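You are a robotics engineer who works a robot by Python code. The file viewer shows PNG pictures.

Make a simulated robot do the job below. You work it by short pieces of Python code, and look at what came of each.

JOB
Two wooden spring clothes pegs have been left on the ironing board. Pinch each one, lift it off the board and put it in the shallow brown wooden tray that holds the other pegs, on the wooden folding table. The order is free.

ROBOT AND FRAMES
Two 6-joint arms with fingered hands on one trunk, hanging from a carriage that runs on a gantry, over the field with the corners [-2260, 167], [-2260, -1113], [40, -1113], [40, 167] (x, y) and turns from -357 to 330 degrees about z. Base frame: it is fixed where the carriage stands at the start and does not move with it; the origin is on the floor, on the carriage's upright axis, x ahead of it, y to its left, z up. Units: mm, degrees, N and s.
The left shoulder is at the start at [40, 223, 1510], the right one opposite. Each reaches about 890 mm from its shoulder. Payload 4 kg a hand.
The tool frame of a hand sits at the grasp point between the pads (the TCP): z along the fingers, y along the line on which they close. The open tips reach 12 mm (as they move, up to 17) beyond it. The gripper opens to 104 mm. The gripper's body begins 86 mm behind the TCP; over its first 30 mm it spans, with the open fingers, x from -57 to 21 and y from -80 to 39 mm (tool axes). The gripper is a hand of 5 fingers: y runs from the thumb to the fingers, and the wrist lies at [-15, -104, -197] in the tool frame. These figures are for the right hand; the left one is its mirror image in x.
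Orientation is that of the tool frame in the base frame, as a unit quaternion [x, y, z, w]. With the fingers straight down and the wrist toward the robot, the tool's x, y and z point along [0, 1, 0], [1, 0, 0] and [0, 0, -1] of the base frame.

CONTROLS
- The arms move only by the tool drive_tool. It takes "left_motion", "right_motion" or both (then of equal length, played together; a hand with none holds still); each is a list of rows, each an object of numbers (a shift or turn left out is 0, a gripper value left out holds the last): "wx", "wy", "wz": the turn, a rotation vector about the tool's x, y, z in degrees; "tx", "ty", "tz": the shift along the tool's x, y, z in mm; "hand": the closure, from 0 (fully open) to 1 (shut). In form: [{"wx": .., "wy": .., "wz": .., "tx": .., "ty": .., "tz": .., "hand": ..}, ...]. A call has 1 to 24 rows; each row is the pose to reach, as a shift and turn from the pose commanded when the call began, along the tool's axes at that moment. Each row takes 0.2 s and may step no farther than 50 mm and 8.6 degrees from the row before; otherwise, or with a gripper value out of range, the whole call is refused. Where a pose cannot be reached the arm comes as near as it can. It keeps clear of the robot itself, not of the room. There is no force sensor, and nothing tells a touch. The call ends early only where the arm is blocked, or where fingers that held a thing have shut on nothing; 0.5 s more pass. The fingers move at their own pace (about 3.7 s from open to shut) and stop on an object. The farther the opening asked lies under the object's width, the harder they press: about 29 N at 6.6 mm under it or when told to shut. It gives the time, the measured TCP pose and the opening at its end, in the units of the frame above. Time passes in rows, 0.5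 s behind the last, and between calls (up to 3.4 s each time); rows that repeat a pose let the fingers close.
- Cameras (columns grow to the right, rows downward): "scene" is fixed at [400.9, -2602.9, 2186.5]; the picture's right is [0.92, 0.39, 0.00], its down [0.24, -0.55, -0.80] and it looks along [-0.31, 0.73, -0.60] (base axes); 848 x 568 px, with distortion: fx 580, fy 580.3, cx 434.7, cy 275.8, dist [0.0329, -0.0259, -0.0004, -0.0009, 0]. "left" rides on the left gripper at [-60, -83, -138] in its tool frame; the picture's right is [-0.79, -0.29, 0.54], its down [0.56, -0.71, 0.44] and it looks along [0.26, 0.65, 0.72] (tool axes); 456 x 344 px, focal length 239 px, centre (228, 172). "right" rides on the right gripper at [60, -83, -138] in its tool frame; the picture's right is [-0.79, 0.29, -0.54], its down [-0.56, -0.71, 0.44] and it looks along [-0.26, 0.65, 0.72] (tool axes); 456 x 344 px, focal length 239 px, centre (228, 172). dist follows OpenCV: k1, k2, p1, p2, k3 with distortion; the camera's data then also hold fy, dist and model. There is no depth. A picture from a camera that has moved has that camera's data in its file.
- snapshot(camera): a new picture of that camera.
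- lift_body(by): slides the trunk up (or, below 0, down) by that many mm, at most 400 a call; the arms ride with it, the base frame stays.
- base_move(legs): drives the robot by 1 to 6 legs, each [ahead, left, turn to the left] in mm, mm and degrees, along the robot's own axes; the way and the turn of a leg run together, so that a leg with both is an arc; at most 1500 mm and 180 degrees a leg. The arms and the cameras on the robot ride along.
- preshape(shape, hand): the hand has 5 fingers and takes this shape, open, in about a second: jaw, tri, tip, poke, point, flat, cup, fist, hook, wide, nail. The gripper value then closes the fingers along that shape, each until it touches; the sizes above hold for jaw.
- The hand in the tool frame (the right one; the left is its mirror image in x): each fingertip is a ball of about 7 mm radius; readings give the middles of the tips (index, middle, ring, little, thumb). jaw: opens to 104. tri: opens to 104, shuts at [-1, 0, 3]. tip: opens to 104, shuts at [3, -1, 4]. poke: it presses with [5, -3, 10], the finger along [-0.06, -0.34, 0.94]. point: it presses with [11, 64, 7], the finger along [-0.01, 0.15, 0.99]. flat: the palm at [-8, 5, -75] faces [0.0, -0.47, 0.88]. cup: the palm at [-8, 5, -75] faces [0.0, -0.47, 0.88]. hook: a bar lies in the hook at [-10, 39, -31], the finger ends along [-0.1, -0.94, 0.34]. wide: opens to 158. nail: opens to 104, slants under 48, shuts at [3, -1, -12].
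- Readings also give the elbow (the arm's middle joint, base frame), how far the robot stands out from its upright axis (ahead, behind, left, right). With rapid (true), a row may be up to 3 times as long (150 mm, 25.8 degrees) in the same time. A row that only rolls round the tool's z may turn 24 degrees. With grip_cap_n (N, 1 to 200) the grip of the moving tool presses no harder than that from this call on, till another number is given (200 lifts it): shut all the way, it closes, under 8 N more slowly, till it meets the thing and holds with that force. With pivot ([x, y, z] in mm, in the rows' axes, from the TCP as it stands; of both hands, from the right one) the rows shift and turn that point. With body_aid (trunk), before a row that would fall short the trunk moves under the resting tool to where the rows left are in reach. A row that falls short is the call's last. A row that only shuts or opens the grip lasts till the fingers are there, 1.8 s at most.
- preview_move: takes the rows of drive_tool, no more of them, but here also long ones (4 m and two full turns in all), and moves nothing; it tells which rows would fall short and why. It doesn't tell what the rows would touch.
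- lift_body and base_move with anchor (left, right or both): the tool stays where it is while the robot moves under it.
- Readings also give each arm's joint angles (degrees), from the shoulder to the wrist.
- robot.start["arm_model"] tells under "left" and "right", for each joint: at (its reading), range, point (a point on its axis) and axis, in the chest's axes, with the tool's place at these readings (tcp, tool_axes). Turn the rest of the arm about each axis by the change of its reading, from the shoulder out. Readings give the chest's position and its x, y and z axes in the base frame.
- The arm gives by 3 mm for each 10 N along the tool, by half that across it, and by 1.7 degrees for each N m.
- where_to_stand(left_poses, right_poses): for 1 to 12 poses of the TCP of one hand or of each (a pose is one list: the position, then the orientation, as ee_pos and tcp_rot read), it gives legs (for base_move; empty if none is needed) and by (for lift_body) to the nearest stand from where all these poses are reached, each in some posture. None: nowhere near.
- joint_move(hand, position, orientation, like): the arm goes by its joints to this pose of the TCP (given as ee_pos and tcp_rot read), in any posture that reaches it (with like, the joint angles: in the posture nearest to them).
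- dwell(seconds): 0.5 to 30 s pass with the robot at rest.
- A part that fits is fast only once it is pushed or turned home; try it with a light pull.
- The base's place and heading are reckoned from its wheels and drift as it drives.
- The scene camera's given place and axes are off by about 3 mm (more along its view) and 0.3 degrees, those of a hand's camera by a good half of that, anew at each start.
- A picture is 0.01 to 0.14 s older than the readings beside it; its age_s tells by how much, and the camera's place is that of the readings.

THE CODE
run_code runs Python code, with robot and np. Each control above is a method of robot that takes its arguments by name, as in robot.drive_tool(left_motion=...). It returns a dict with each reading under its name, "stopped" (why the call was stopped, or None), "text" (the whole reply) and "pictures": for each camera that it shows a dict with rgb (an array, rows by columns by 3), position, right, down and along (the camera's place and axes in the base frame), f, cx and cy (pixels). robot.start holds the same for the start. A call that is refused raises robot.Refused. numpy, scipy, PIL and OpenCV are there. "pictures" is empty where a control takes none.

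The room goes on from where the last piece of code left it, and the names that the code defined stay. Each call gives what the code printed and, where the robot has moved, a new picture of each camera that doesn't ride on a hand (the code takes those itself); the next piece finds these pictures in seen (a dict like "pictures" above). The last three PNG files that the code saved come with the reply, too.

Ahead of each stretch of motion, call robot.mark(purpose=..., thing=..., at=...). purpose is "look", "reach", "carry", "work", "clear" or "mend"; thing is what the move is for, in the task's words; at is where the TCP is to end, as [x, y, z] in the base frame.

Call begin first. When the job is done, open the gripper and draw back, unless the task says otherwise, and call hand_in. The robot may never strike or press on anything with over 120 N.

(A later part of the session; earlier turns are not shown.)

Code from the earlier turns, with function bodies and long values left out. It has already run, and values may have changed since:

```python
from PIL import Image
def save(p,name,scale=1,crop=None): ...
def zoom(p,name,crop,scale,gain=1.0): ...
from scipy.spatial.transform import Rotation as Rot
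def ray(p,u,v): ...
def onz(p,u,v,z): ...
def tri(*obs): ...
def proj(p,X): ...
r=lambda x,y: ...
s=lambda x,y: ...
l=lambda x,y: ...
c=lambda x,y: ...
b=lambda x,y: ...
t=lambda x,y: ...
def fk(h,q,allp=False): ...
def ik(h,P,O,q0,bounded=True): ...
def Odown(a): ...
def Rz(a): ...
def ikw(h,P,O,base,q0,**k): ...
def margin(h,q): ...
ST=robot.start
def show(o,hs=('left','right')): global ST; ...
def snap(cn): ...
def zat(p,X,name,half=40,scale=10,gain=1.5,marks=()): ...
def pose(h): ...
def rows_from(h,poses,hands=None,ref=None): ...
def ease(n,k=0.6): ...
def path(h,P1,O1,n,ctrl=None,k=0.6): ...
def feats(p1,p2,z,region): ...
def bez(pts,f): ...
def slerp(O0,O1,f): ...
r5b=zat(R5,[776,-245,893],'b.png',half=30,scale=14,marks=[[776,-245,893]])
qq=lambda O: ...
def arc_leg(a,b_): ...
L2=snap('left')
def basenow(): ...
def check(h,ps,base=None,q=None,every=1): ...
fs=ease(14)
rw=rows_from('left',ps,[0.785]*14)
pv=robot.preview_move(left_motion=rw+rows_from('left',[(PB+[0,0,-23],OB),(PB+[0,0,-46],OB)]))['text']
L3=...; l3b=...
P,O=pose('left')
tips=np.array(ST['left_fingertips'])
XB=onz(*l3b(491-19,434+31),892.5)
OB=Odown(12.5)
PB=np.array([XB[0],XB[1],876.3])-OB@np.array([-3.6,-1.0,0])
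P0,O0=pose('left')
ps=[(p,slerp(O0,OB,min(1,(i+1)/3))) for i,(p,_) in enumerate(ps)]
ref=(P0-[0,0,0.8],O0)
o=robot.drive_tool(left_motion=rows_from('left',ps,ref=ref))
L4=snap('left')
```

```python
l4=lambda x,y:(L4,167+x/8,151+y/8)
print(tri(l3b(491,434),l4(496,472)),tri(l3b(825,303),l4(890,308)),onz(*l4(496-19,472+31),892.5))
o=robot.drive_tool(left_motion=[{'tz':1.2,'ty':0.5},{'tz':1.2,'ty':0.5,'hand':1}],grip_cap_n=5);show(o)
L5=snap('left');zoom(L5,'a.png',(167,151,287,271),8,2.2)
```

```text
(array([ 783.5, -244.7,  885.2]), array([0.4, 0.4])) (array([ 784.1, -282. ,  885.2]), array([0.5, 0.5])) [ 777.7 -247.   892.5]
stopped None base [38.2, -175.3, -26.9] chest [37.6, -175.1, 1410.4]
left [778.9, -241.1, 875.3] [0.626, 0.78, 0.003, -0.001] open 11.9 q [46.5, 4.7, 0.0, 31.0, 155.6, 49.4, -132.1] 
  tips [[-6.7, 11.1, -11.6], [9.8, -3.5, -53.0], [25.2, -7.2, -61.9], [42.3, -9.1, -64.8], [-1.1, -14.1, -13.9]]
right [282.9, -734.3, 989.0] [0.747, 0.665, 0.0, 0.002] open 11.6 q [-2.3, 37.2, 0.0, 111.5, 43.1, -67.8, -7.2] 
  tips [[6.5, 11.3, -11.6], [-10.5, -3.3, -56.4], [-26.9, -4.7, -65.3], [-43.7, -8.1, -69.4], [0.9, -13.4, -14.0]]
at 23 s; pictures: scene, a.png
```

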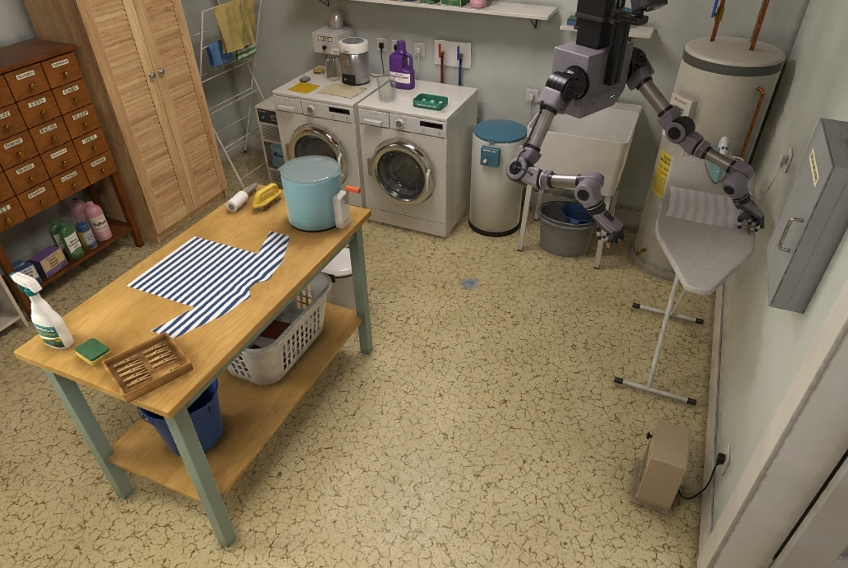

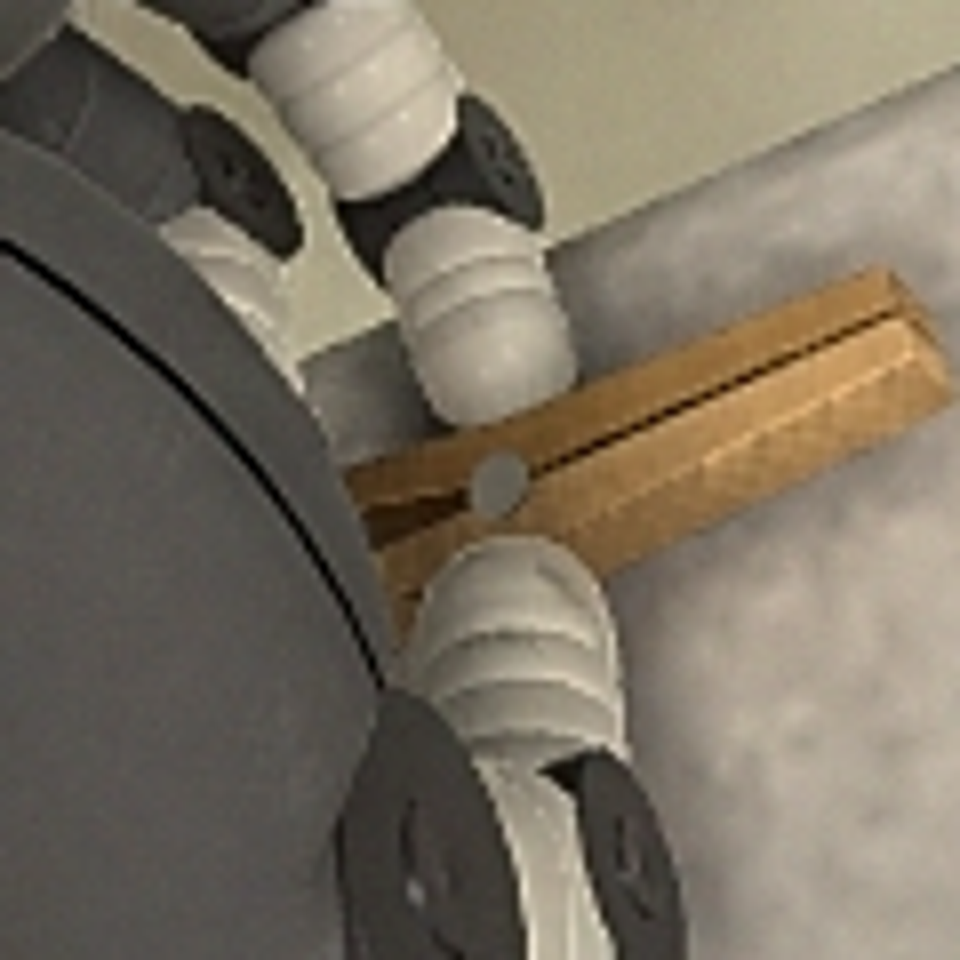

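```python
import itertools
near=[-876,-1744];far=[-891,-1836]
def best(h,P,yaw,q0,zs=(1410,)):
    res=[]
    for x in range(-1200,-550,50):
        for th in range(-130,-25,10):
            for z in zs:
                base=(x,-1106,th,z);ms=[];qs=[]
                for zz in (830,920):
                    q,e=ikw(h,P+[zz],Odown(yaw),base,q0);ms.append(margin(h,q) if e<.5 else -e);qs.append(q)
                    if e>.5: break
                res.append((min(ms),base,qs))
    res.sort(key=lambda x:-x[0]);return res
RES={}
for nm,h,P,yaw,q0 in (('R far','right',far,-36.5,[25,25,0,55,45,-60,-40]),('R near','right',near,-36.5,[25,25,0,55,45,-60,-40]),('L near','left',near,-12,[40,0,0,45,142,78,-100]),('L far','left',far,-12,[40,0,0,45,142,78,-100])):
    RES[nm]=best(h,P,yaw,q0);print(nm)
    for m,bs,qs in RES[nm]:
        if m>5 and (h=='left' or bs[2]<=-50): print(round(m,1),bs,*qs)
```

```text
R far
39.2 (-800, -1106, -50, 1410) [ 16.9  33.8   0.   55.2  58.8 -48.1 -44.8] [  9.   41.8   0.   77.   57.2 -55.4 -27.2]
38.5 (-850, -1106, -50, 1410) [ 20.5  28.7   0.   54.5  51.  -48.3 -41.1] [ 14.1  35.    0.   76.2  48.8 -58.5 -25.3]
37.4 (-750, -1106, -50, 1410) [ 14.3  38.7   0.   53.4  67.4 -47.8 -50.4] [  4.   48.4   0.   76.1  66.7 -51.7 -30.9]
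35.5 (-900, -1106, -50, 1410) [ 24.9  23.5   0.   51.5  44.2 -47.8 -38.7] [ 19.2  28.3   0.   73.8  41.2 -60.5 -24.4]
32.3 (-700, -1106, -50, 1410) [ 13.5  42.9   0.   48.3  76.5 -48.2 -58.6] [ -0.3  54.5   0.   73.3  77.3 -48.4 -37.1]
29.7 (-950, -1106, -50, 1410) [ 30.3  18.5   0.   45.7  38.3 -46.  -37.5] [ 24.4  22.    0.   69.6  34.3 -61.  -24.1]
21.4 (-800, -1106, -60, 1410) [ 34.9  22.    0.   37.4  49.8 -50.1 -56.4] [ 26.   26.1   0.   66.1  45.3 -63.9 -38.2]
21.2 (-650, -1106, -50, 1410) [ 17.   46.1   0.   37.2  84.8 -50.7 -70.8] [ -3.2  59.3   0.   68.1  88.8 -46.9 -46.1]
19.8 (-750, -1106, -60, 1410) [ 34.   26.7   0.   35.8  56.2 -51.5 -61.7] [ 23.4  31.9   0.   66.   52.4 -63.3 -41. ]
19.4 (-1000, -1106, -50, 1410) [ 37.5  13.8   0.   35.4  33.8 -42.  -37.7] [ 29.8  16.1   0.   63.7  28.2 -59.9 -23.9]
18.6 (-850, -1106, -60, 1410) [ 37.9  17.3   0.   34.6  44.2 -47.8 -53.4] [ 29.1  20.2   0.   64.3  38.6 -63.8 -36.3]
9.5 (-700, -1106, -60, 1410) [ 38.   30.9   0.   25.5  63.2 -52.  -72.1] [ 21.6  37.4   0.   63.9  59.7 -62.4 -45.2]
8.9 (-900, -1106, -60, 1410) [ 44.3  12.6   0.   24.9  40.6 -43.  -53.6] [ 32.7  14.5   0.   60.6  32.4 -62.6 -34.9]
R near
45.9 (-650, -1106, -70, 1410) [ 18.1  25.9   0.   61.9  54.9 -58.6 -55.9] [ 13.4  31.9   0.   82.   54.6 -67.5 -41.2]
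43.9 (-600, -1106, -60, 1410) [  1.   43.7   0.   66.7  76.8 -48.8 -55.4] [-10.2  57.3   0.   86.1  80.2 -46.  -37.9]
43.5 (-700, -1106, -70, 1410) [ 18.7  20.5   0.   64.4  47.7 -58.7 -51.5] [ 15.2  25.    0.   83.6  46.7 -69.7 -38.4]
40.9 (-600, -1106, -70, 1410) [ 18.8  30.8   0.   56.9  62.2 -58.7 -62. ] [ 12.2  38.1   0.   78.5  62.6 -65.6 -45.5]
39.9 (-650, -1106, -60, 1410) [  2.   38.7   0.   71.8  66.8 -49.5 -47.6] [ -6.2  50.3   0.   90.1  68.3 -50.7 -30.7]
37.8 (-750, -1106, -70, 1410) [ 20.1  14.8   0.   64.8  40.7 -58.6 -48.4] [ 17.5  17.9   0.   83.7  39.1 -71.2 -36.9]
37.7 (-800, -1106, -60, 1410) [ 10.3  20.5   0.   74.9  41.  -54.6 -36.1] [  7.7  25.7   0.   92.3  40.4 -65.7 -24.4]
37.6 (-700, -1106, -60, 1410) [  4.2  33.    0.   74.6  57.4 -51.2 -42. ] [ -1.5  42.4   0.   92.4  58.  -56.3 -26.6]
37.3 (-850, -1106, -60, 1410) [ 13.9  14.3   0.   72.6  33.9 -55.1 -34.6] [ 12.1  17.7   0.   90.1  32.6 -68.3 -24.8]
36.9 (-750, -1106, -60, 1410) [  7.   26.8   0.   75.6  48.8 -53.1 -38.4] [  3.2  34.    0.   93.1  48.8 -61.6 -24.8]
36.8 (-950, -1106, -50, 1410) [ 11.7  13.8   0.   74.5  26.6 -51.6 -22.1] [ 10.1  17.1   0.   91.8  25.8 -65.7 -14. ]
34.1 (-900, -1106, -50, 1410) [  6.4  19.8   0.   78.9  33.  -51.  -22.4] [  4.1  25.2   0.   95.9  32.8 -63.1 -12.2]
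32.3 (-700, -1106, -80, 1410) [ 31.8   9.3   0.   48.9  40.1 -59.5 -60.9] [ 27.4  10.8   0.   71.9  36.9 -74.1 -48.5]
32.1 (-800, -1106, -70, 1410) [ 22.1   9.1   0.   63.4  34.2 -57.7 -46. ] [ 19.9  10.9   0.   82.3  31.7 -71.9 -36.1]
31.9 (-700, -1106, -50, 1410) [-13.8  46.1   0.   81.3  68.4 -36.7 -32.9] [-28.5  64.8   0.   98.1  68.  -28.5 -10.3]
31.5 (-900, -1106, -60, 1410) [ 17.8   8.5   0.   68.7  27.5 -54.4 -33.3] [ 16.3  10.3   0.   86.5  25.4 -69.1 -25.3]
31.5 (-850, -1106, -50, 1410) [  1.2  26.3   0.   81.7  40.1 -48.9 -22.9] [ -2.5  34.1   0.   98.5  40.4 -58.1 -10.2]
31.3 (-1000, -1106, -50, 1410) [ 17.2   8.3   0.   68.4  20.8 -50.7 -21.6] [ 15.7  10.1   0.   86.2  19.2 -66.1 -15.2]
30.3 (-750, -1106, -50, 1410) [ -9.1  39.7   0.   83.   57.2 -41.1 -27.3] [-18.5  54.    0.   99.7  57.  -40.6  -8.3]
30.2 (-800, -1106, -50, 1410) [ -4.   33.    0.   83.1  48.  -45.4 -24.3] [ -9.9  43.8   0.   99.8  48.3 -50.5  -8.7]
29.9 (-650, -1106, -80, 1410) [ 32.7  14.2   0.   45.9  46.  -60.3 -65.6] [ 27.1  16.8   0.   70.5  43.3 -74.1 -51.1]
27.1 (-750, -1106, -80, 1410) [ 32.1   4.1   0.   49.2  34.4 -57.9 -57.5] [ 28.1   4.7   0.   71.6  30.5 -73.5 -46.6]
26.6 (-850, -1106, -70, 1410) [ 24.7   3.6   0.   60.2  28.1 -56.  -44. ] [ 22.6   4.2   0.   79.4  24.9 -71.3 -35.6]
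26.5 (-1050, -1106, -50, 1410) [ 23.1   3.5   0.   60.2  15.5 -48.  -20.6] [ 21.2   4.1   0.   79.2  13.4 -64.6 -15.6]
26.1 (-950, -1106, -60, 1410) [ 22.2   3.1   0.   63.   21.6 -52.3 -32. ] [ 20.5   3.7   0.   81.5  18.8 -68.2 -25.4]
25.6 (-650, -1106, -50, 1410) [-17.7  52.    0.   77.6  82.6 -33.4 -42.5] [-40.4  77.4   0.   95.1  90.2 -14.7 -22.1]
22.5 (-600, -1106, -80, 1410) [ 35.9  18.9   0.   38.5  51.8 -60.5 -72.4] [ 27.7  22.4   0.   67.1  49.5 -73.7 -54.8]
22.1 (-1100, -1106, -50, 1410) [ 30.1  -0.7   0.   48.9  10.8 -43.4 -18.8] [ 26.9  -0.9   0.   70.5   8.2 -61.5 -14.9]
21.7 (-800, -1106, -80, 1410) [ 33.4  -0.9   0.   46.9  29.1 -55.3 -54.6] [ 29.4  -1.3   0.   69.7  24.4 -72.  -45.1]
21.0 (-900, -1106, -70, 1410) [ 28.   -1.5   0.   54.8  22.6 -53.  -42. ] [ 25.5  -2.    0.   75.   18.6 -69.4 -34.9]
20.9 (-1000, -1106, -60, 1410) [ 27.3  -1.6   0.   54.9  16.4 -48.8 -30.3] [ 24.8  -2.1   0.   74.9  13.  -65.7 -24.9]
16.6 (-600, -1106, -50, 1410) [-19.8  56.5   0.   71.1  99.3 -33.1 -56.7] [-45.4  86.2   0.   83.6 147.4 -16.4 -71.9]
16.0 (-1050, -1106, -60, 1410) [ 33.8  -5.8   0.   43.3  11.9 -43.1 -28. ] [ 29.7  -7.    0.   66.5   7.9 -61.9 -23.5]
16.0 (-850, -1106, -80, 1410) [ 36.   -5.7   0.   41.8  24.4 -51.5 -52.1] [ 31.1  -7.    0.   66.1  18.7 -69.5 -43.6]
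15.5 (-950, -1106, -70, 1410) [ 32.4  -6.2   0.   46.8  17.8 -48.5 -39.8] [ 28.8  -7.5   0.   68.9  13.1 -66.3 -33.6]
14.2 (-1150, -1106, -50, 1410) [ 40.4  -4.2   0.   30.2   6.9 -34.5 -16.3] [ 33.4  -5.    0.   59.4   3.7 -56.6 -13.2]
10.8 (-900, -1106, -80, 1410) [ 40.6 -10.1   0.   32.4  20.7 -45.5 -49.9] [ 33.5 -12.2   0.   60.7  13.6 -65.9 -41.7]
10.8 (-1000, -1106, -70, 1410) [ 39.2 -10.2   0.   33.7  14.1 -41.3 -37.3] [ 32.8 -12.2   0.   61.    8.2 -61.8 -31.6]
L near
15.7 (-1100, -1106, -100, 1410) [ 40.2   5.1   0.   35.8 145.8  75.3 -86.5] [ 33.4   6.2   0.   64.6 148.3  93.6 -98.6]
14.1 (-950, -1106, -110, 1410) [ 42.3   0.9   0.   32.  143.6  81.8 -74.8] [ 34.1   1.    0.   63.8 143.4 100.9 -88.8]
13.6 (-1000, -1106, -110, 1410) [ 35.    5.6   0.   45.  147.5  84.6 -80.9] [ 30.4   6.6   0.   69.6 148.1 101.4 -91.6]
10.5 (-1150, -1106, -100, 1410) [ 37.8   9.9   0.   39.2 150.   74.2 -90.2] [  32.    11.9    0.    65.6  153.5   92.3 -100.4]
10.2 (-1050, -1106, -110, 1410) [ 30.8  10.6   0.   51.1 152.   84.8 -84.4] [ 27.4  12.7   0.   73.1 153.8 101.2 -93.2]
8.1 (-900, -1106, -120, 1410) [ 35.7   6.2   0.   43.4 149.3  89.4 -73. ] [ 30.8   7.4   0.   68.7 149.1 106.9 -83.6]
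7.7 (-1050, -1106, -100, 1410) [ 46.7   0.4   0.   23.7 141.3  73.1 -79.8] [ 35.5   0.6   0.   61.5 143.4  94.2 -96. ]
7.3 (-950, -1106, -120, 1410) [ 29.3  11.1   0.   53.3 153.6  91.3 -76.9] [ 26.2  13.4   0.   74.7 154.5 107.7 -85.4]
5.3 (-1200, -1106, -100, 1410) [ 37.   14.7   0.   38.9 153.9  71.5 -93. ] [  31.2   17.6    0.    64.8  158.7   90.  -101.8]
5.2 (-800, -1106, -130, 1410) [ 42.4   7.6   0.   30.6 151.7  88.8 -63.3] [ 34.2   9.    0.   62.5 151.6 109.8 -74.8]
L far
at 23 s; pictures: none, as the robot has not moved
```

```python
P0,O0=pose('left')
ps=[(P0+[0,0,8*i],O0) for i in range(1,5)]
PCL=np.array([668,-178,950.]);OCL=Odown(63)
ps+=[(bez([P0+[0,0,32],P0+[-5,0,66],PCL],f),slerp(O0,OCL,f)) for f in ease(9)]
check('left',ps,every=2)
rw=rows_from('left',ps)
pv=robot.preview_move(left_motion=rw)['text'];print(pv)
if pv.startswith('every row'):
    robot.mark(purpose='carry',thing='far wooden clothes peg',at=PCL.tolist())
    o=robot.drive_tool(left_motion=rw);show(o)
    L6=snap('left');R7=snap('right');save(L6,'l.png',2)
    a=np.hstack([L6['rgb'][151:271,167:297]*2.0,R7['rgb'][151:271,169:289]*1.5])
    Image.fromarray(np.clip(a,0,255).astype(np.uint8)).resize((250*6,120*6),Image.BICUBIC).save('a.png')
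```

```text
[ 778.9 -241.1  883.3] [  44.4    5.1    0.    36.4  157.2   52.3 -133.8] 0.0
[ 778.9 -241.1  899.3] [  42.6    5.3    0.    42.5  158.7   56.4 -135.9] 0.0
[ 777.8 -240.8  911.6] [  42.3    4.8    0.    45.7  157.2   60.5 -133.3] 0.0
[ 767.6 -235.8  924.8] [  42.     3.1    0.    49.6  151.6   69.7 -122.9] 0.0
[ 740.2 -220.5  937.9] [  38.7    1.5    0.    58.6  147.    82.7 -112.5] 0.0
[ 700.1 -197.1  946.5] [  33.2    0.7    0.    70.   143.8   95.4 -104.8] 0.0
[ 668. -178.  950.] [  28.7    0.6    0.    78.2  142.3  103.3 -100.6] 0.0
every row is in reach
left fingertips at the last pose, as now bent (base frame): [[679.0, -171.0, 962.0], [657.0, -176.0, 1003.0], [641.0, -172.0, 1010.0], [626.0, -167.0, 1015.0], [662.0, -190.0, 964.0]]
stopped None base [38.2, -175.3, -26.9] chest [37.8, -175.2, 1410.4]
left [667.9, -178.4, 949.1] [0.231, 0.973, 0.0, 0.0] open 11.8 q [29.0, 0.3, 0.0, 77.7, 142.1, 103.3, -100.3] 
  tips [[-6.7, 11.1, -11.6], [10.4, -3.9, -56.8], [27.5, -5.8, -64.5], [42.2, -8.0, -68.8], [-1.1, -14.1, -13.9]]
right [283.3, -734.4, 989.2] [0.747, 0.665, 0.0, 0.002] open 11.6 q [-2.3, 37.2, 0.0, 111.5, 43.1, -67.8, -7.2] 
  tips [[6.7, 10.9, -11.5], [-10.5, -3.3, -56.4], [-26.9, -4.7, -65.3], [-43.7, -8.1, -69.4], [0.9, -13.4, -14.0]]
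at 26 s; pictures: scene, l.png, a.png
```

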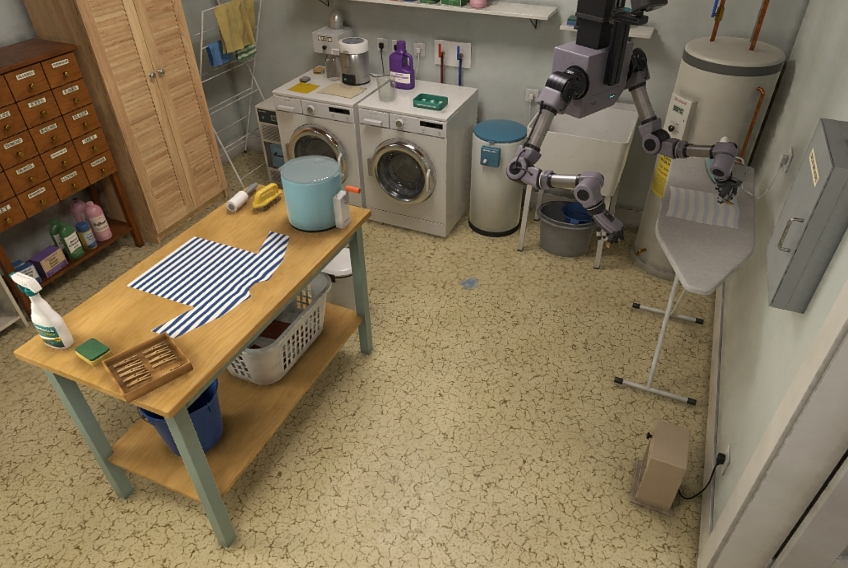

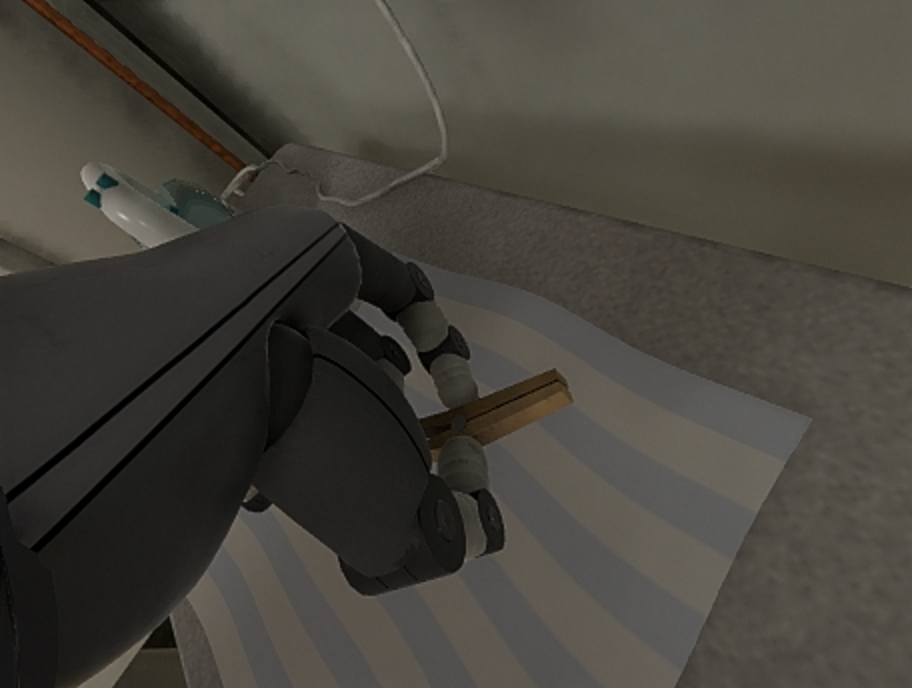

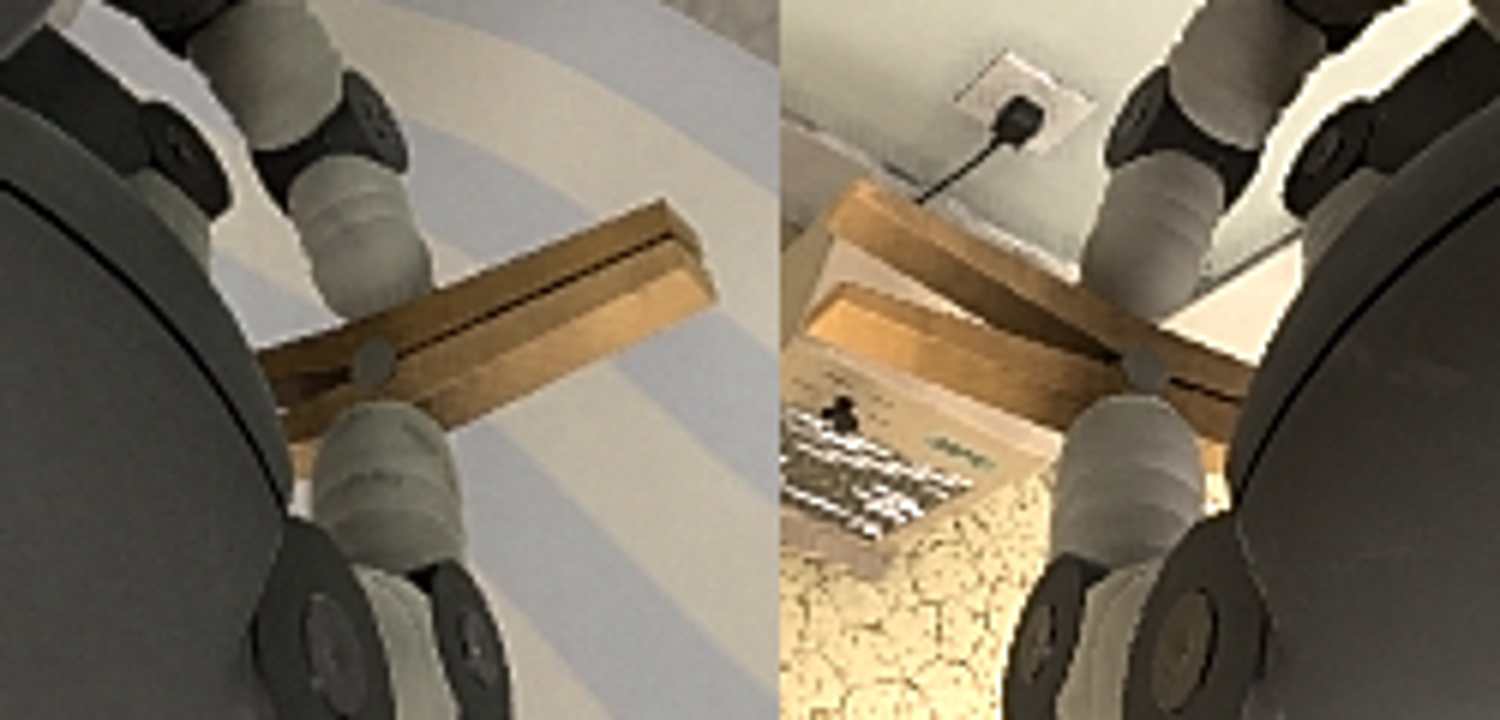

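```python
a0=ST['robot x, y, heading'];leg=arc_leg(a0,[-870,-1104,-48]);print(leg)
def sweep(a0,leg,pts,n=5):
    rel=[Rz(-a0[2])[:2,:2]@(np.array(p[:2])-a0[:2]) for p in pts]
    for f in np.linspace(0,1,n+1):
        th=np.radians(leg[2])*f+1e-9;V=np.array([[np.sin(th),-(1-np.cos(th))],[1-np.cos(th),np.sin(th)]])/th
        b_=np.array(a0[:2])+Rz(a0[2])[:2,:2]@V@(np.array(leg[:2])*f);h=a0[2]+leg[2]*f
        print(b_,[b_+Rz(h)[:2,:2]@r_ for r_ in rel])
sweep(a0,leg,[ST[k] for k in ('right_ee_pos','right_elbow','left_ee_pos')])
robot.mark(purpose='carry',thing='both wooden clothes pegs, to the shallow brown wooden tray',at=[-845,-1714,989])
o=robot.base_move(legs=[leg]);show(o)
R8=snap('right');L7=snap('left');save(R8,'r.png',2);save(L7,'l.png',2)
```

```text
[-157.2, -1296.8, -21.1]
[  38.2 -175.3] [array([ 283.3, -734.4]), array([-101.6, -586.5]), array([ 667.9, -178.4])]
[-115.  -386.8] [array([  88.3, -962.4]), array([-284.7, -786.6]), array([ 512.7, -436.3])]
[-283.4 -586.5] [array([ -123. , -1175.5]), array([-482.1, -972.7]), array([ 339., -682.])]
[-466.1 -773.2] [array([ -349.5, -1372.5]), array([ -692.6, -1143.8]), array([ 147.7, -914.3])]
[-661.9 -946. ] [array([ -589.7, -1552.2]), array([ -915.1, -1298.9]), array([  -60.3, -1131.8])]
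[ -870. -1104.] [array([ -842.6, -1713.8]), array([-1148.4, -1437.3]), array([ -283.6, -1333.5])]
stopped None base [-867.7, -1099.3, -48.2] chest [-867.5, -1099.8, 1410.0]
left [-282.1, -1331.7, 948.6] [0.408, 0.913, -0.002, 0.001] open 10.4 q [28.9, 0.4, 0.0, 77.9, 142.4, 103.1, -100.3] 
  tips [[-7.1, 9.4, -11.9], [10.4, -3.9, -56.8], [27.5, -5.8, -64.5], [43.8, -7.5, -69.4], [-1.0, -15.4, -13.0]]
right [-846.2, -1709.9, 988.5] [0.857, 0.515, 0.0, 0.001] open 10.7 q [-2.3, 37.2, 0.0, 111.5, 43.1, -67.8, -7.2] 
  tips [[6.7, 10.9, -11.5], [-10.5, -3.3, -56.4], [-26.9, -4.7, -65.3], [-43.7, -8.1, -69.4], [0.4, -14.0, -13.7]]
at 32 s; pictures: scene, r.png, l.png
```

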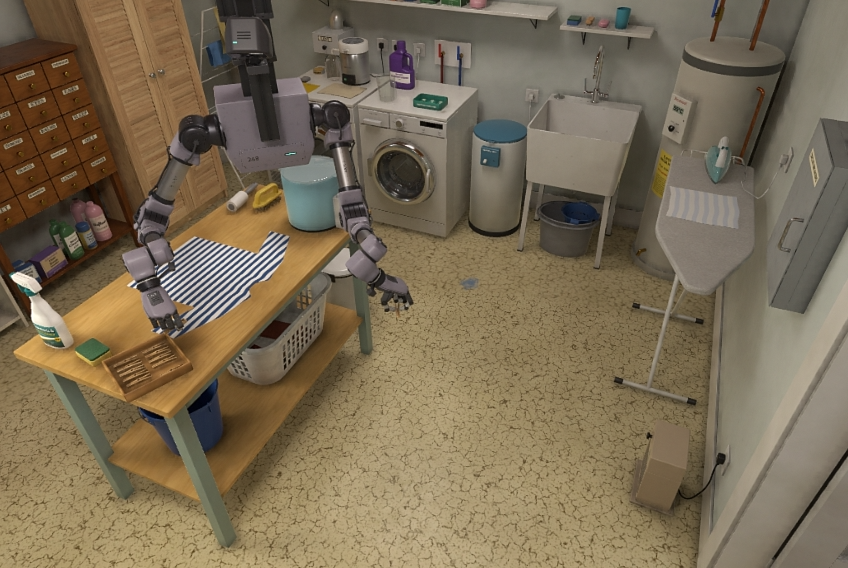

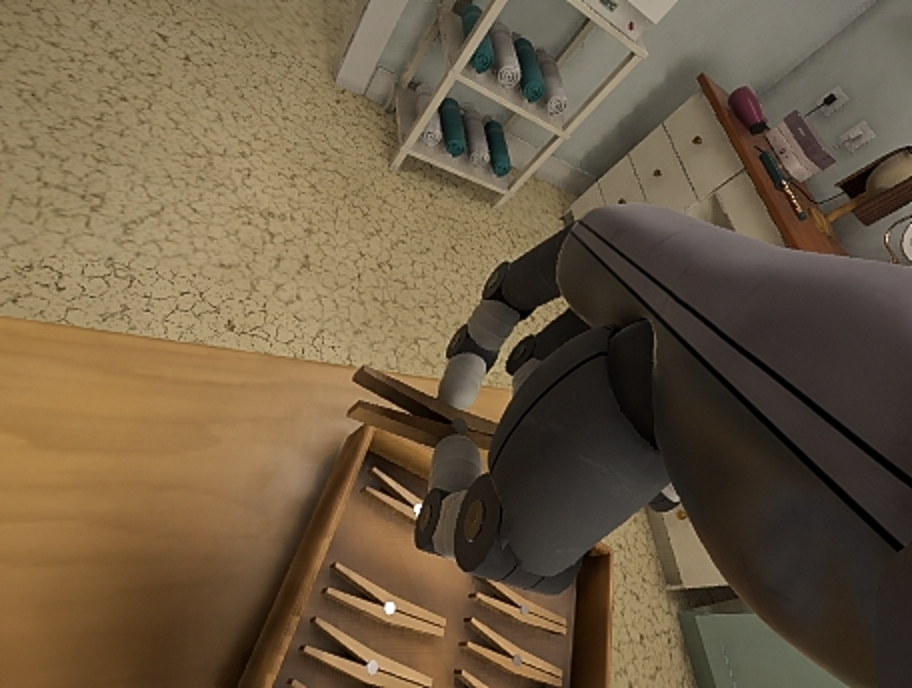

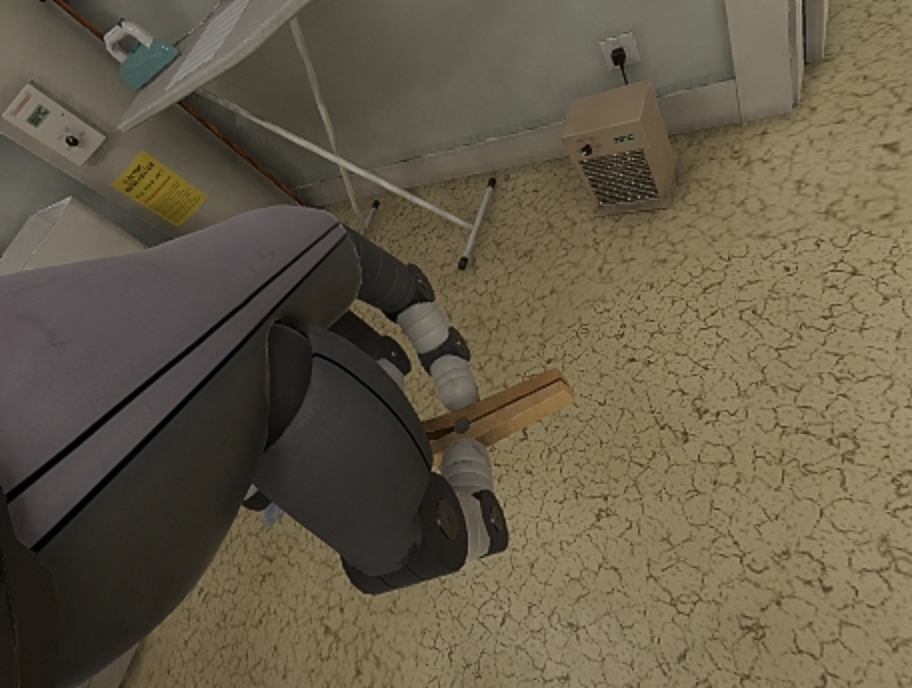

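```python
zoom(R8,'a.png',(115,195,320,344),6,1.4)
S2=snap('scene');zoom(S2,'b.png',(95,290,205,405),9,1.1)
print('p4',tri((R8,195,304),t(735,360)),'p3',tri((R8,186,333.5),t(705,323)),'p6',tri((R8,209,255),t(780,420)))
print('f5',tri((R8,262,304.5),t(550,487)),'f4',tri((R8,258.5,329.5),t(530,452)))
print('corner',tri((R8,181,212),t(917,368)),tri((R8,306,274),t(452,602)))
```

```text
p4 (array([ -891.8, -1742.8,   866.3]), array([4.1, 4.1])) p3 (array([ -916.7, -1731.4,   869.4]), array([2.6, 2.6])) p6 (array([ -843.9, -1764.2,   867.7]), array([2.8, 2.8]))
f5 (array([ -904.2, -1833.1,   869.1]), array([1.8, 1.8])) f4 (array([ -927.8, -1821.2,   869.7]), array([2.2, 2.2]))
corner (array([ -798.4, -1724.7,   880.4]), array([2.4, 2.4])) (array([ -876. , -1906.8,   885.5]), array([1.7, 1.7]))
at 32 s; pictures: a.png, b.png
```

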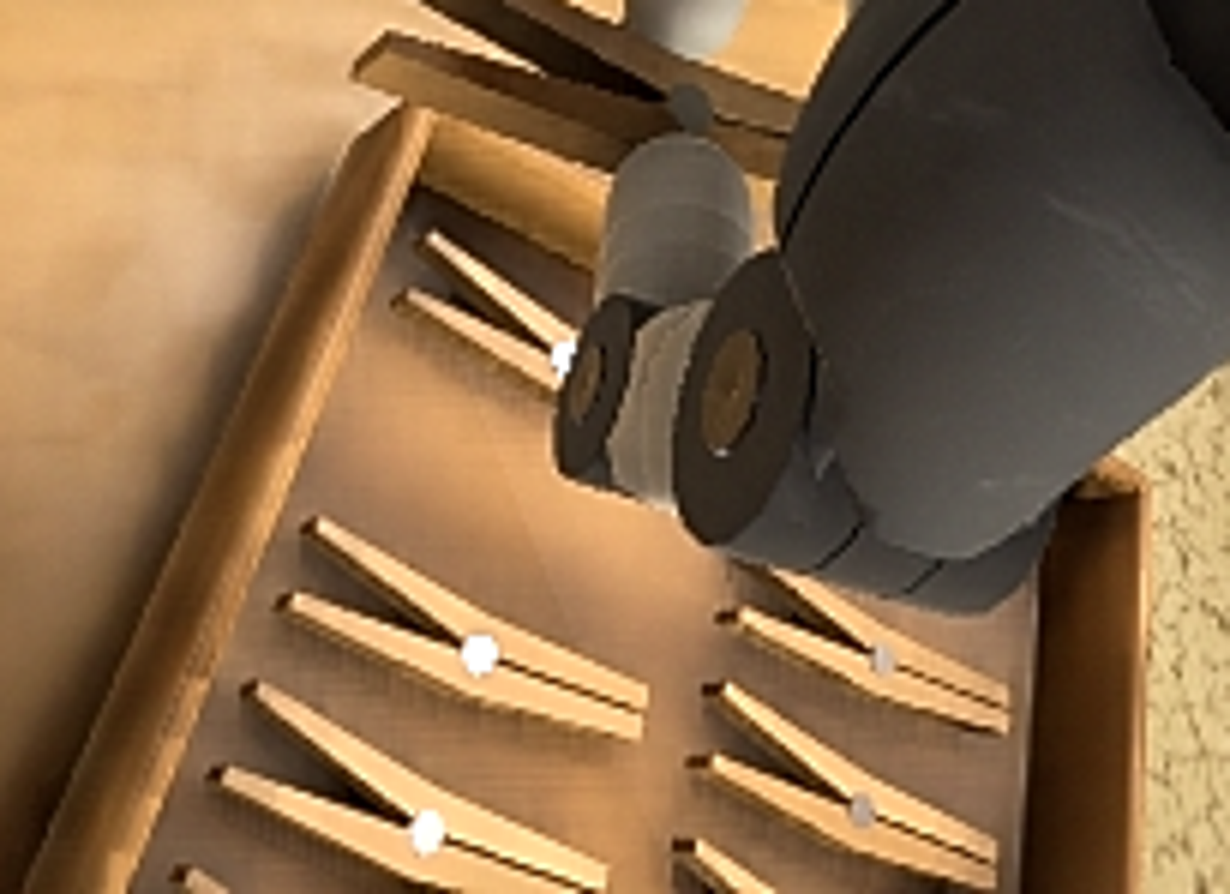

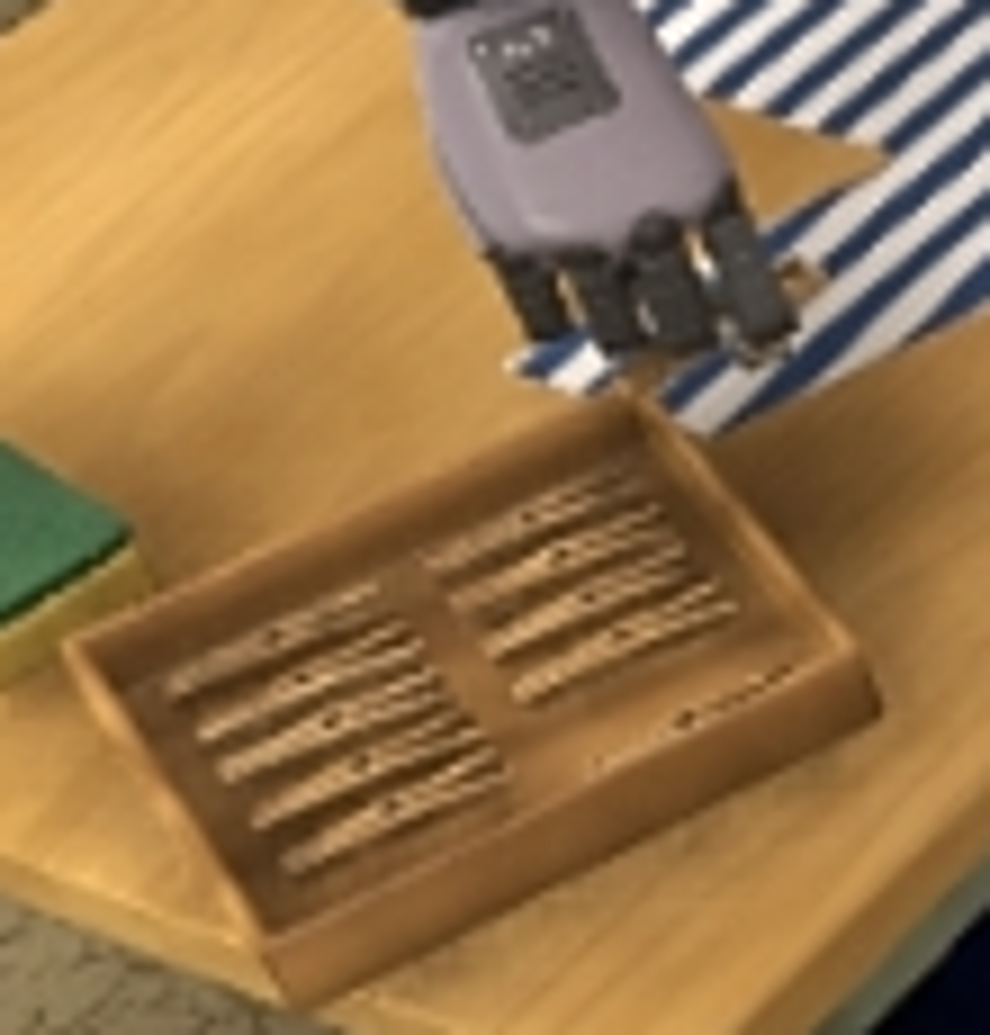

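```python
r8=lambda x,y:(R8,115+x/6,195+y/6)
for z in (860,863,866,869):
    out=[]
    for t1,t2,sp,j in (((315,520),(290,595),(479,653),(645,712)),((256,683),(220,768),(427,831),(606,893)),((720,686),(710,759),(861,809),(996,862))):
        T=(onz(*r8(*t1),z)+onz(*r8(*t2),z))/2;J=onz(*r8(*j),z);d=T-J
        out.append((round(np.linalg.norm(d),1),round(np.degrees(np.arctan2(d[1],d[0])),1)))
    print(z,out)
zp=865
sp={k:onz(*r8(*q),zp) for k,q in dict(p3=(427,831),p4=(479,653),p6=(567,356),f4=(861,809),f5=(881,658)).items()};print(sp)
u=sp['p6']-sp['p3'];u/=np.linalg.norm(u);v=np.array([-u[1],u[0],0]);print(np.degrees(np.arctan2(u[1],u[0])))
loc=lambda X:np.array([(X-sp['p4'])@u,(X-sp['p4'])@v,X[2]])
print({k:loc(x) for k,x in sp.items()})
print('floor',[loc(onz(*r8(*q),zp-9.3)) for q in [(416,183),(590,272),(1034,590),(1020,850)]])
for z in (878,882,886): print(z,'rim in',[loc(onz(*r8(*q),z)) for q in [(432,115),(610,178),(1135,500),(1075,497),(130,890)]])
```

```text
860 [(np.float64(73.9), np.float64(64.3)), (np.float64(74.4), np.float64(62.4)), (np.float64(74.1), np.float64(62.8))]
863 [(np.float64(73.1), np.float64(64.3)), (np.float64(73.5), np.float64(62.4)), (np.float64(73.3), np.float64(62.8))]
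866 [(np.float64(72.3), np.float64(64.3)), (np.float64(72.7), np.float64(62.4)), (np.float64(72.4), np.float64(62.8))]
869 [(np.float64(71.4), np.float64(64.3)), (np.float64(71.9), np.float64(62.4)), (np.float64(71.6), np.float64(62.8))]
{'p3': array([ -919.3, -1735.4,   865. ]), 'p4': array([ -894.6, -1746.3,   865. ]), 'p6': array([ -844.6, -1768.8,   865. ]), 'f4': array([ -930.6, -1826.7,   865. ]), 'f5': array([ -905.9, -1837.8,   865. ])}
-24.048419603910364
{'p3': array([-26.9,  -0.1, 865. ]), 'p4': array([  0.,   0., 865.]), 'p6': array([ 54.8,  -0.1, 865. ]), 'f4': array([ -0.1, -88.1, 865. ]), 'f5': array([ 26.9, -88.1, 865. ])}
floor [array([ 77.1,  39.7, 855.7]), array([ 77.3,  -3.9, 855.7]), array([  57.5, -137.5,  855.7]), array([   5.8, -138.9,  855.7])]
878 rim in [array([ 80.9,  48.4, 878. ]), array([ 87.3,   7.9, 878. ]), array([  78.8, -145.8,  878. ]), array([  72.4, -126.7,  878. ]), array([-46. ,  47.2, 878. ])]
882 rim in [array([ 78.8,  49.5, 882. ]), array([ 85.1,   9.7, 882. ]), array([  76.7, -141.5,  882. ]), array([  70.5, -122.7,  882. ]), array([-46. ,  48.4, 882. ])]
886 rim in [array([ 76.7,  50.7, 886. ]), array([ 82.9,  11.5, 886. ]), array([  74.7, -137.2,  886. ]), array([  68.5, -118.8,  886. ]), array([-46. ,  49.5, 886. ])]
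at 32 s; pictures: none, as the robot has not moved
```

```python
def toolcam(p,P,O): return {**p,'position':O.T@(p['position']-P),'right':O.T@p['right'],'down':O.T@p['down'],'along':O.T@p['along']}
P,O=pose('right');TC=toolcam(R8,P,O);print(TC['position']);TC['position']=np.array([60,-83,-138.])
def onx(p,u_,v_,x):
    o_,d_=ray(p,u_,v_);return o_+d_*(x-o_[0])/d_[0]
for nm,px,xs in (('DIP',(169+475/8,151+150/8),(15,16.5,18)),('PIP',(246.5,139),(17,19,21)),('thIP',(214,257),(8,10,12)),('thMCP',(238.5,261.5),(10,12,14))):
    print(nm,[onx(TC,*px,x) for x in xs])
print(proj(TC,np.array(ST['right_fingertips'])[[0,4]]))
zoom(R8,'a.png',(165,115,305,305),6,1.6)
zat(S2,ST['left_ee_pos'],'b.png',half=35,scale=14,gain=1.3)
print('peg in tool',[onz(TC,*q,z) for z in (-15,-16.5) for q in [(115+690/6,195+107/6),(182,183),(115+390/6,195+33/6)]])
```

```text
[  61.2  -81.7 -138.2]
DIP [array([ 15. ,  33.4, -11.7]), array([ 16.5,  29.5, -15.9]), array([ 18. ,  25.6, -20.1])]
PIP [array([ 17. ,  54. , -28.5]), array([ 19. ,  47.6, -33.6]), array([ 21. ,  41.2, -38.7])]
thIP [array([  8. , -34.7, -23.6]), array([ 10. , -36.6, -28. ]), array([ 12. , -38.4, -32.4])]
thMCP [array([ 10. , -43.4, -52.7]), array([ 12. , -45. , -56.1]), array([ 14. , -46.5, -59.6])]
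[[228.3 199.4]
 [226.7 234.6]]
b.png 360 277 14
peg in tool [array([  3.7,   0. , -15. ]), array([ 40.7,  -1. , -15. ]), array([ 36.7, -12. , -15. ]), array([  4.4,  -1. , -16.5]), array([ 41. ,  -2. , -16.5]), array([ 37. , -12.9, -16.5])]
at 32 s; pictures: a.png, b.png
```

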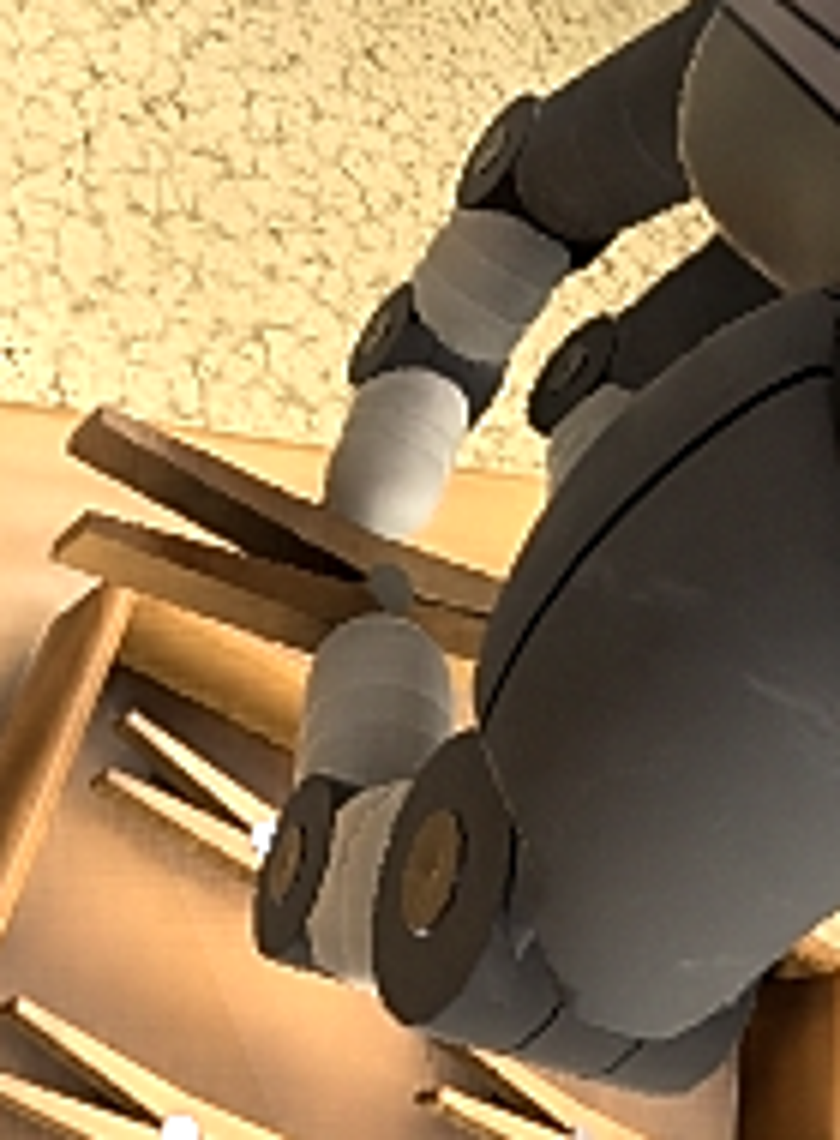

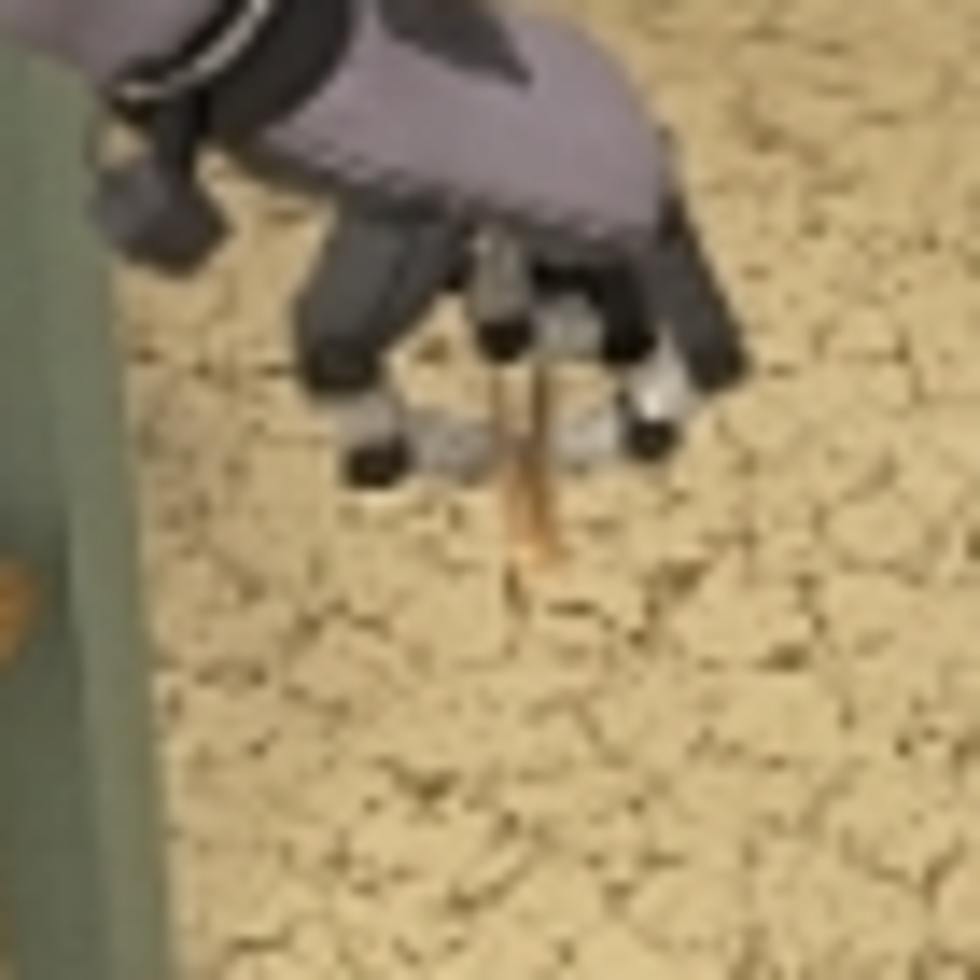

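```python
def Rax(a,deg): return Rot.from_rotvec(np.array(a)*np.radians(deg)).as_matrix()
cR=np.array([4,-0.7,-11.3]);axR=np.array([np.cos(np.radians(10.5)),-np.sin(np.radians(10.5)),0])
def handballs(m=1,op=0):
    B=[]
    def cap(a,b_,r1,r2):
        for f in np.linspace(0,1,8): B.append((*(np.array(a)*(1-f)+np.array(b_)*f),r1*(1-f)+r2*f))
    cap((6.7,11+op,-11.5),(8,29+op,-18),7.7,9);cap((8,29+op,-18),(9.5,47+op,-35),8.5,10);cap((9.5,47+op,-35),(10,35,-78),10,11)
    cap((.5,-14-op,-13),(0,-34-op,-22),8,10);cap((0,-34-op,-22),(0,-44-op,-54),10,13)
    cap((-10.5,-3,-50),(-10,17,-40),8,9);cap((-10,17,-40),(-10,42,-42),9,10)
    B=np.array(B);B[:,0]*=m;return B
def clear(Pc,O,c_,m,op,zf,zr,uw):
    B=handballs(m,op);W=Pc+(B[:,:3]-c_)@O.T;Lc=np.array([loc(w) for w in W])
    dw=np.hypot(np.maximum(np.maximum(uw-Lc[:,0],Lc[:,0]-uw-5),0),np.maximum(Lc[:,2]-zr,0))-B[:,3]
    dp=Lc[:,2]-B[:,3]-(zf+9.5)
    return round(dw.min(),1),round(dp.min(),1)
W=lambda a,b_,z:np.r_[(sp['p4']+a*u+b_*v)[:2],z]
for al,be in ((0,0),(25,10),(25,15),(28,20),(30,25)):
    O=Rax(u,-al)@Rax(v,-be)@Odown(-36)
    for uu in (47,50):
      for h in (20,24,28):
        Pc=W(uu,-83,856+h)
        sd=np.cross([0,0,1],axR)
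        low=min((Pc+O@(a*axR+s_*sd+np.array([0,0,4.65])))[2] for a in (36,-36) for s_ in (-7,7))-856
        print(al,be,uu,h,'low',round(low,1),clear(Pc,O,cR,1,0,856,885,77.3),clear(Pc,O,cR,1,5,856,885,77.3))
    print(ikw('right',Pc-O@cR,O,basenow(),ST['right_joint angles']))
```

```text
0 0 47 20 low 15.4 (np.float64(-8.6), np.float64(3.0)) (np.float64(-9.0), np.float64(3.0))
0 0 47 24 low 19.4 (np.float64(-7.2), np.float64(7.0)) (np.float64(-8.0), np.float64(7.0))
0 0 47 28 low 23.4 (np.float64(-3.3), np.float64(11.0)) (np.float64(-4.7), np.float64(11.0))
0 0 50 20 low 15.4 (np.float64(-9.0), np.float64(3.0)) (np.float64(-8.8), np.float64(3.0))
0 0 50 24 low 19.4 (np.float64(-8.0), np.float64(7.0)) (np.float64(-8.6), np.float64(7.0))
0 0 50 28 low 23.4 (np.float64(-4.0), np.float64(11.0)) (np.float64(-5.5), np.float64(11.0))
(array([ 20.3,  30.9,   0. ,  61. ,  48.8, -52.9, -34.1]), np.float64(5.544696811311657e-13))
25 10 47 20 low -0.4 (np.float64(-5.7), np.float64(2.1)) (np.float64(-6.4), np.float64(0.9))
25 10 47 24 low 3.6 (np.float64(-2.1), np.float64(6.1)) (np.float64(-3.2), np.float64(4.9))
25 10 47 28 low 7.6 (np.float64(1.4), np.float64(10.1)) (np.float64(0.4), np.float64(8.9))
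25 10 50 20 low -0.4 (np.float64(-6.9), np.float64(2.1)) (np.float64(-7.6), np.float64(0.9))
25 10 50 24 low 3.6 (np.float64(-3.4), np.float64(6.1)) (np.float64(-4.5), np.float64(4.9))
25 10 50 28 low 7.6 (np.float64(0.1), np.float64(10.1)) (np.float64(-1.0), np.float64(8.9))
(array([  6. ,  27.4,   0. ,  73.7,  32.1, -26.2, -33. ]), np.float64(3.67422305382573e-13))
25 15 47 20 low -0.8 (np.float64(-3.2), np.float64(0.8)) (np.float64(-4.2), np.float64(-0.8))
25 15 47 24 low 3.2 (np.float64(0.2), np.float64(4.8)) (np.float64(-0.8), np.float64(3.2))
25 15 47 28 low 7.2 (np.float64(3.7), np.float64(8.8)) (np.float64(2.5), np.float64(7.2))
25 15 50 20 low -0.8 (np.float64(-4.8), np.float64(0.8)) (np.float64(-5.7), np.float64(-0.8))
25 15 50 24 low 3.2 (np.float64(-1.3), np.float64(4.8)) (np.float64(-2.3), np.float64(3.2))
25 15 50 28 low 7.2 (np.float64(2.1), np.float64(8.8)) (np.float64(1.0), np.float64(7.2))
(array([  4.8,  29.2,   0. ,  73.7,  44.3, -21.9, -42. ]), np.float64(1.3918098254090032e-13))
28 20 47 20 low -2.7 (np.float64(-1.0), np.float64(-2.1)) (np.float64(-2.0), np.float64(-4.1))
28 20 47 24 low 1.3 (np.float64(2.3), np.float64(1.9)) (np.float64(1.2), np.float64(-0.1))
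28 20 47 28 low 5.3 (np.float64(5.6), np.float64(5.9)) (np.float64(4.5), np.float64(3.9))
28 20 50 20 low -2.7 (np.float64(-2.7), np.float64(-2.1)) (np.float64(-3.7), np.float64(-4.1))
28 20 50 24 low 1.3 (np.float64(0.6), np.float64(1.9)) (np.float64(-0.5), np.float64(-0.1))
28 20 50 28 low 5.3 (np.float64(3.8), np.float64(5.9)) (np.float64(2.8), np.float64(3.9))
(array([  3.4,  30.6,   0. ,  73.7,  59. , -16.7, -56.6]), np.float64(1.5890807554584273e-12))
30 25 47 20 low -4.0 (np.float64(1.3), np.float64(-4.8)) (np.float64(0.2), np.float64(-7.1))
30 25 47 24 low 0.0 (np.float64(4.3), np.float64(-0.8)) (np.float64(3.3), np.float64(-3.1))
30 25 47 28 low 4.0 (np.float64(7.4), np.float64(3.2)) (np.float64(6.4), np.float64(0.9))
30 25 50 20 low -4.0 (np.float64(-0.7), np.float64(-4.8)) (np.float64(-1.7), np.float64(-7.1))
30 25 50 24 low 0.0 (np.float64(2.4), np.float64(-0.8)) (np.float64(1.4), np.float64(-3.1))
30 25 50 28 low 4.0 (np.float64(5.5), np.float64(3.2)) (np.float64(4.4), np.float64(0.9))
(array([  3.1,  33.8,   0. ,  72.1,  87.4, -14.9, -82.5]), np.float64(4.1505826863111e-13))
at 32 s; pictures: none, as the robot has not moved
```

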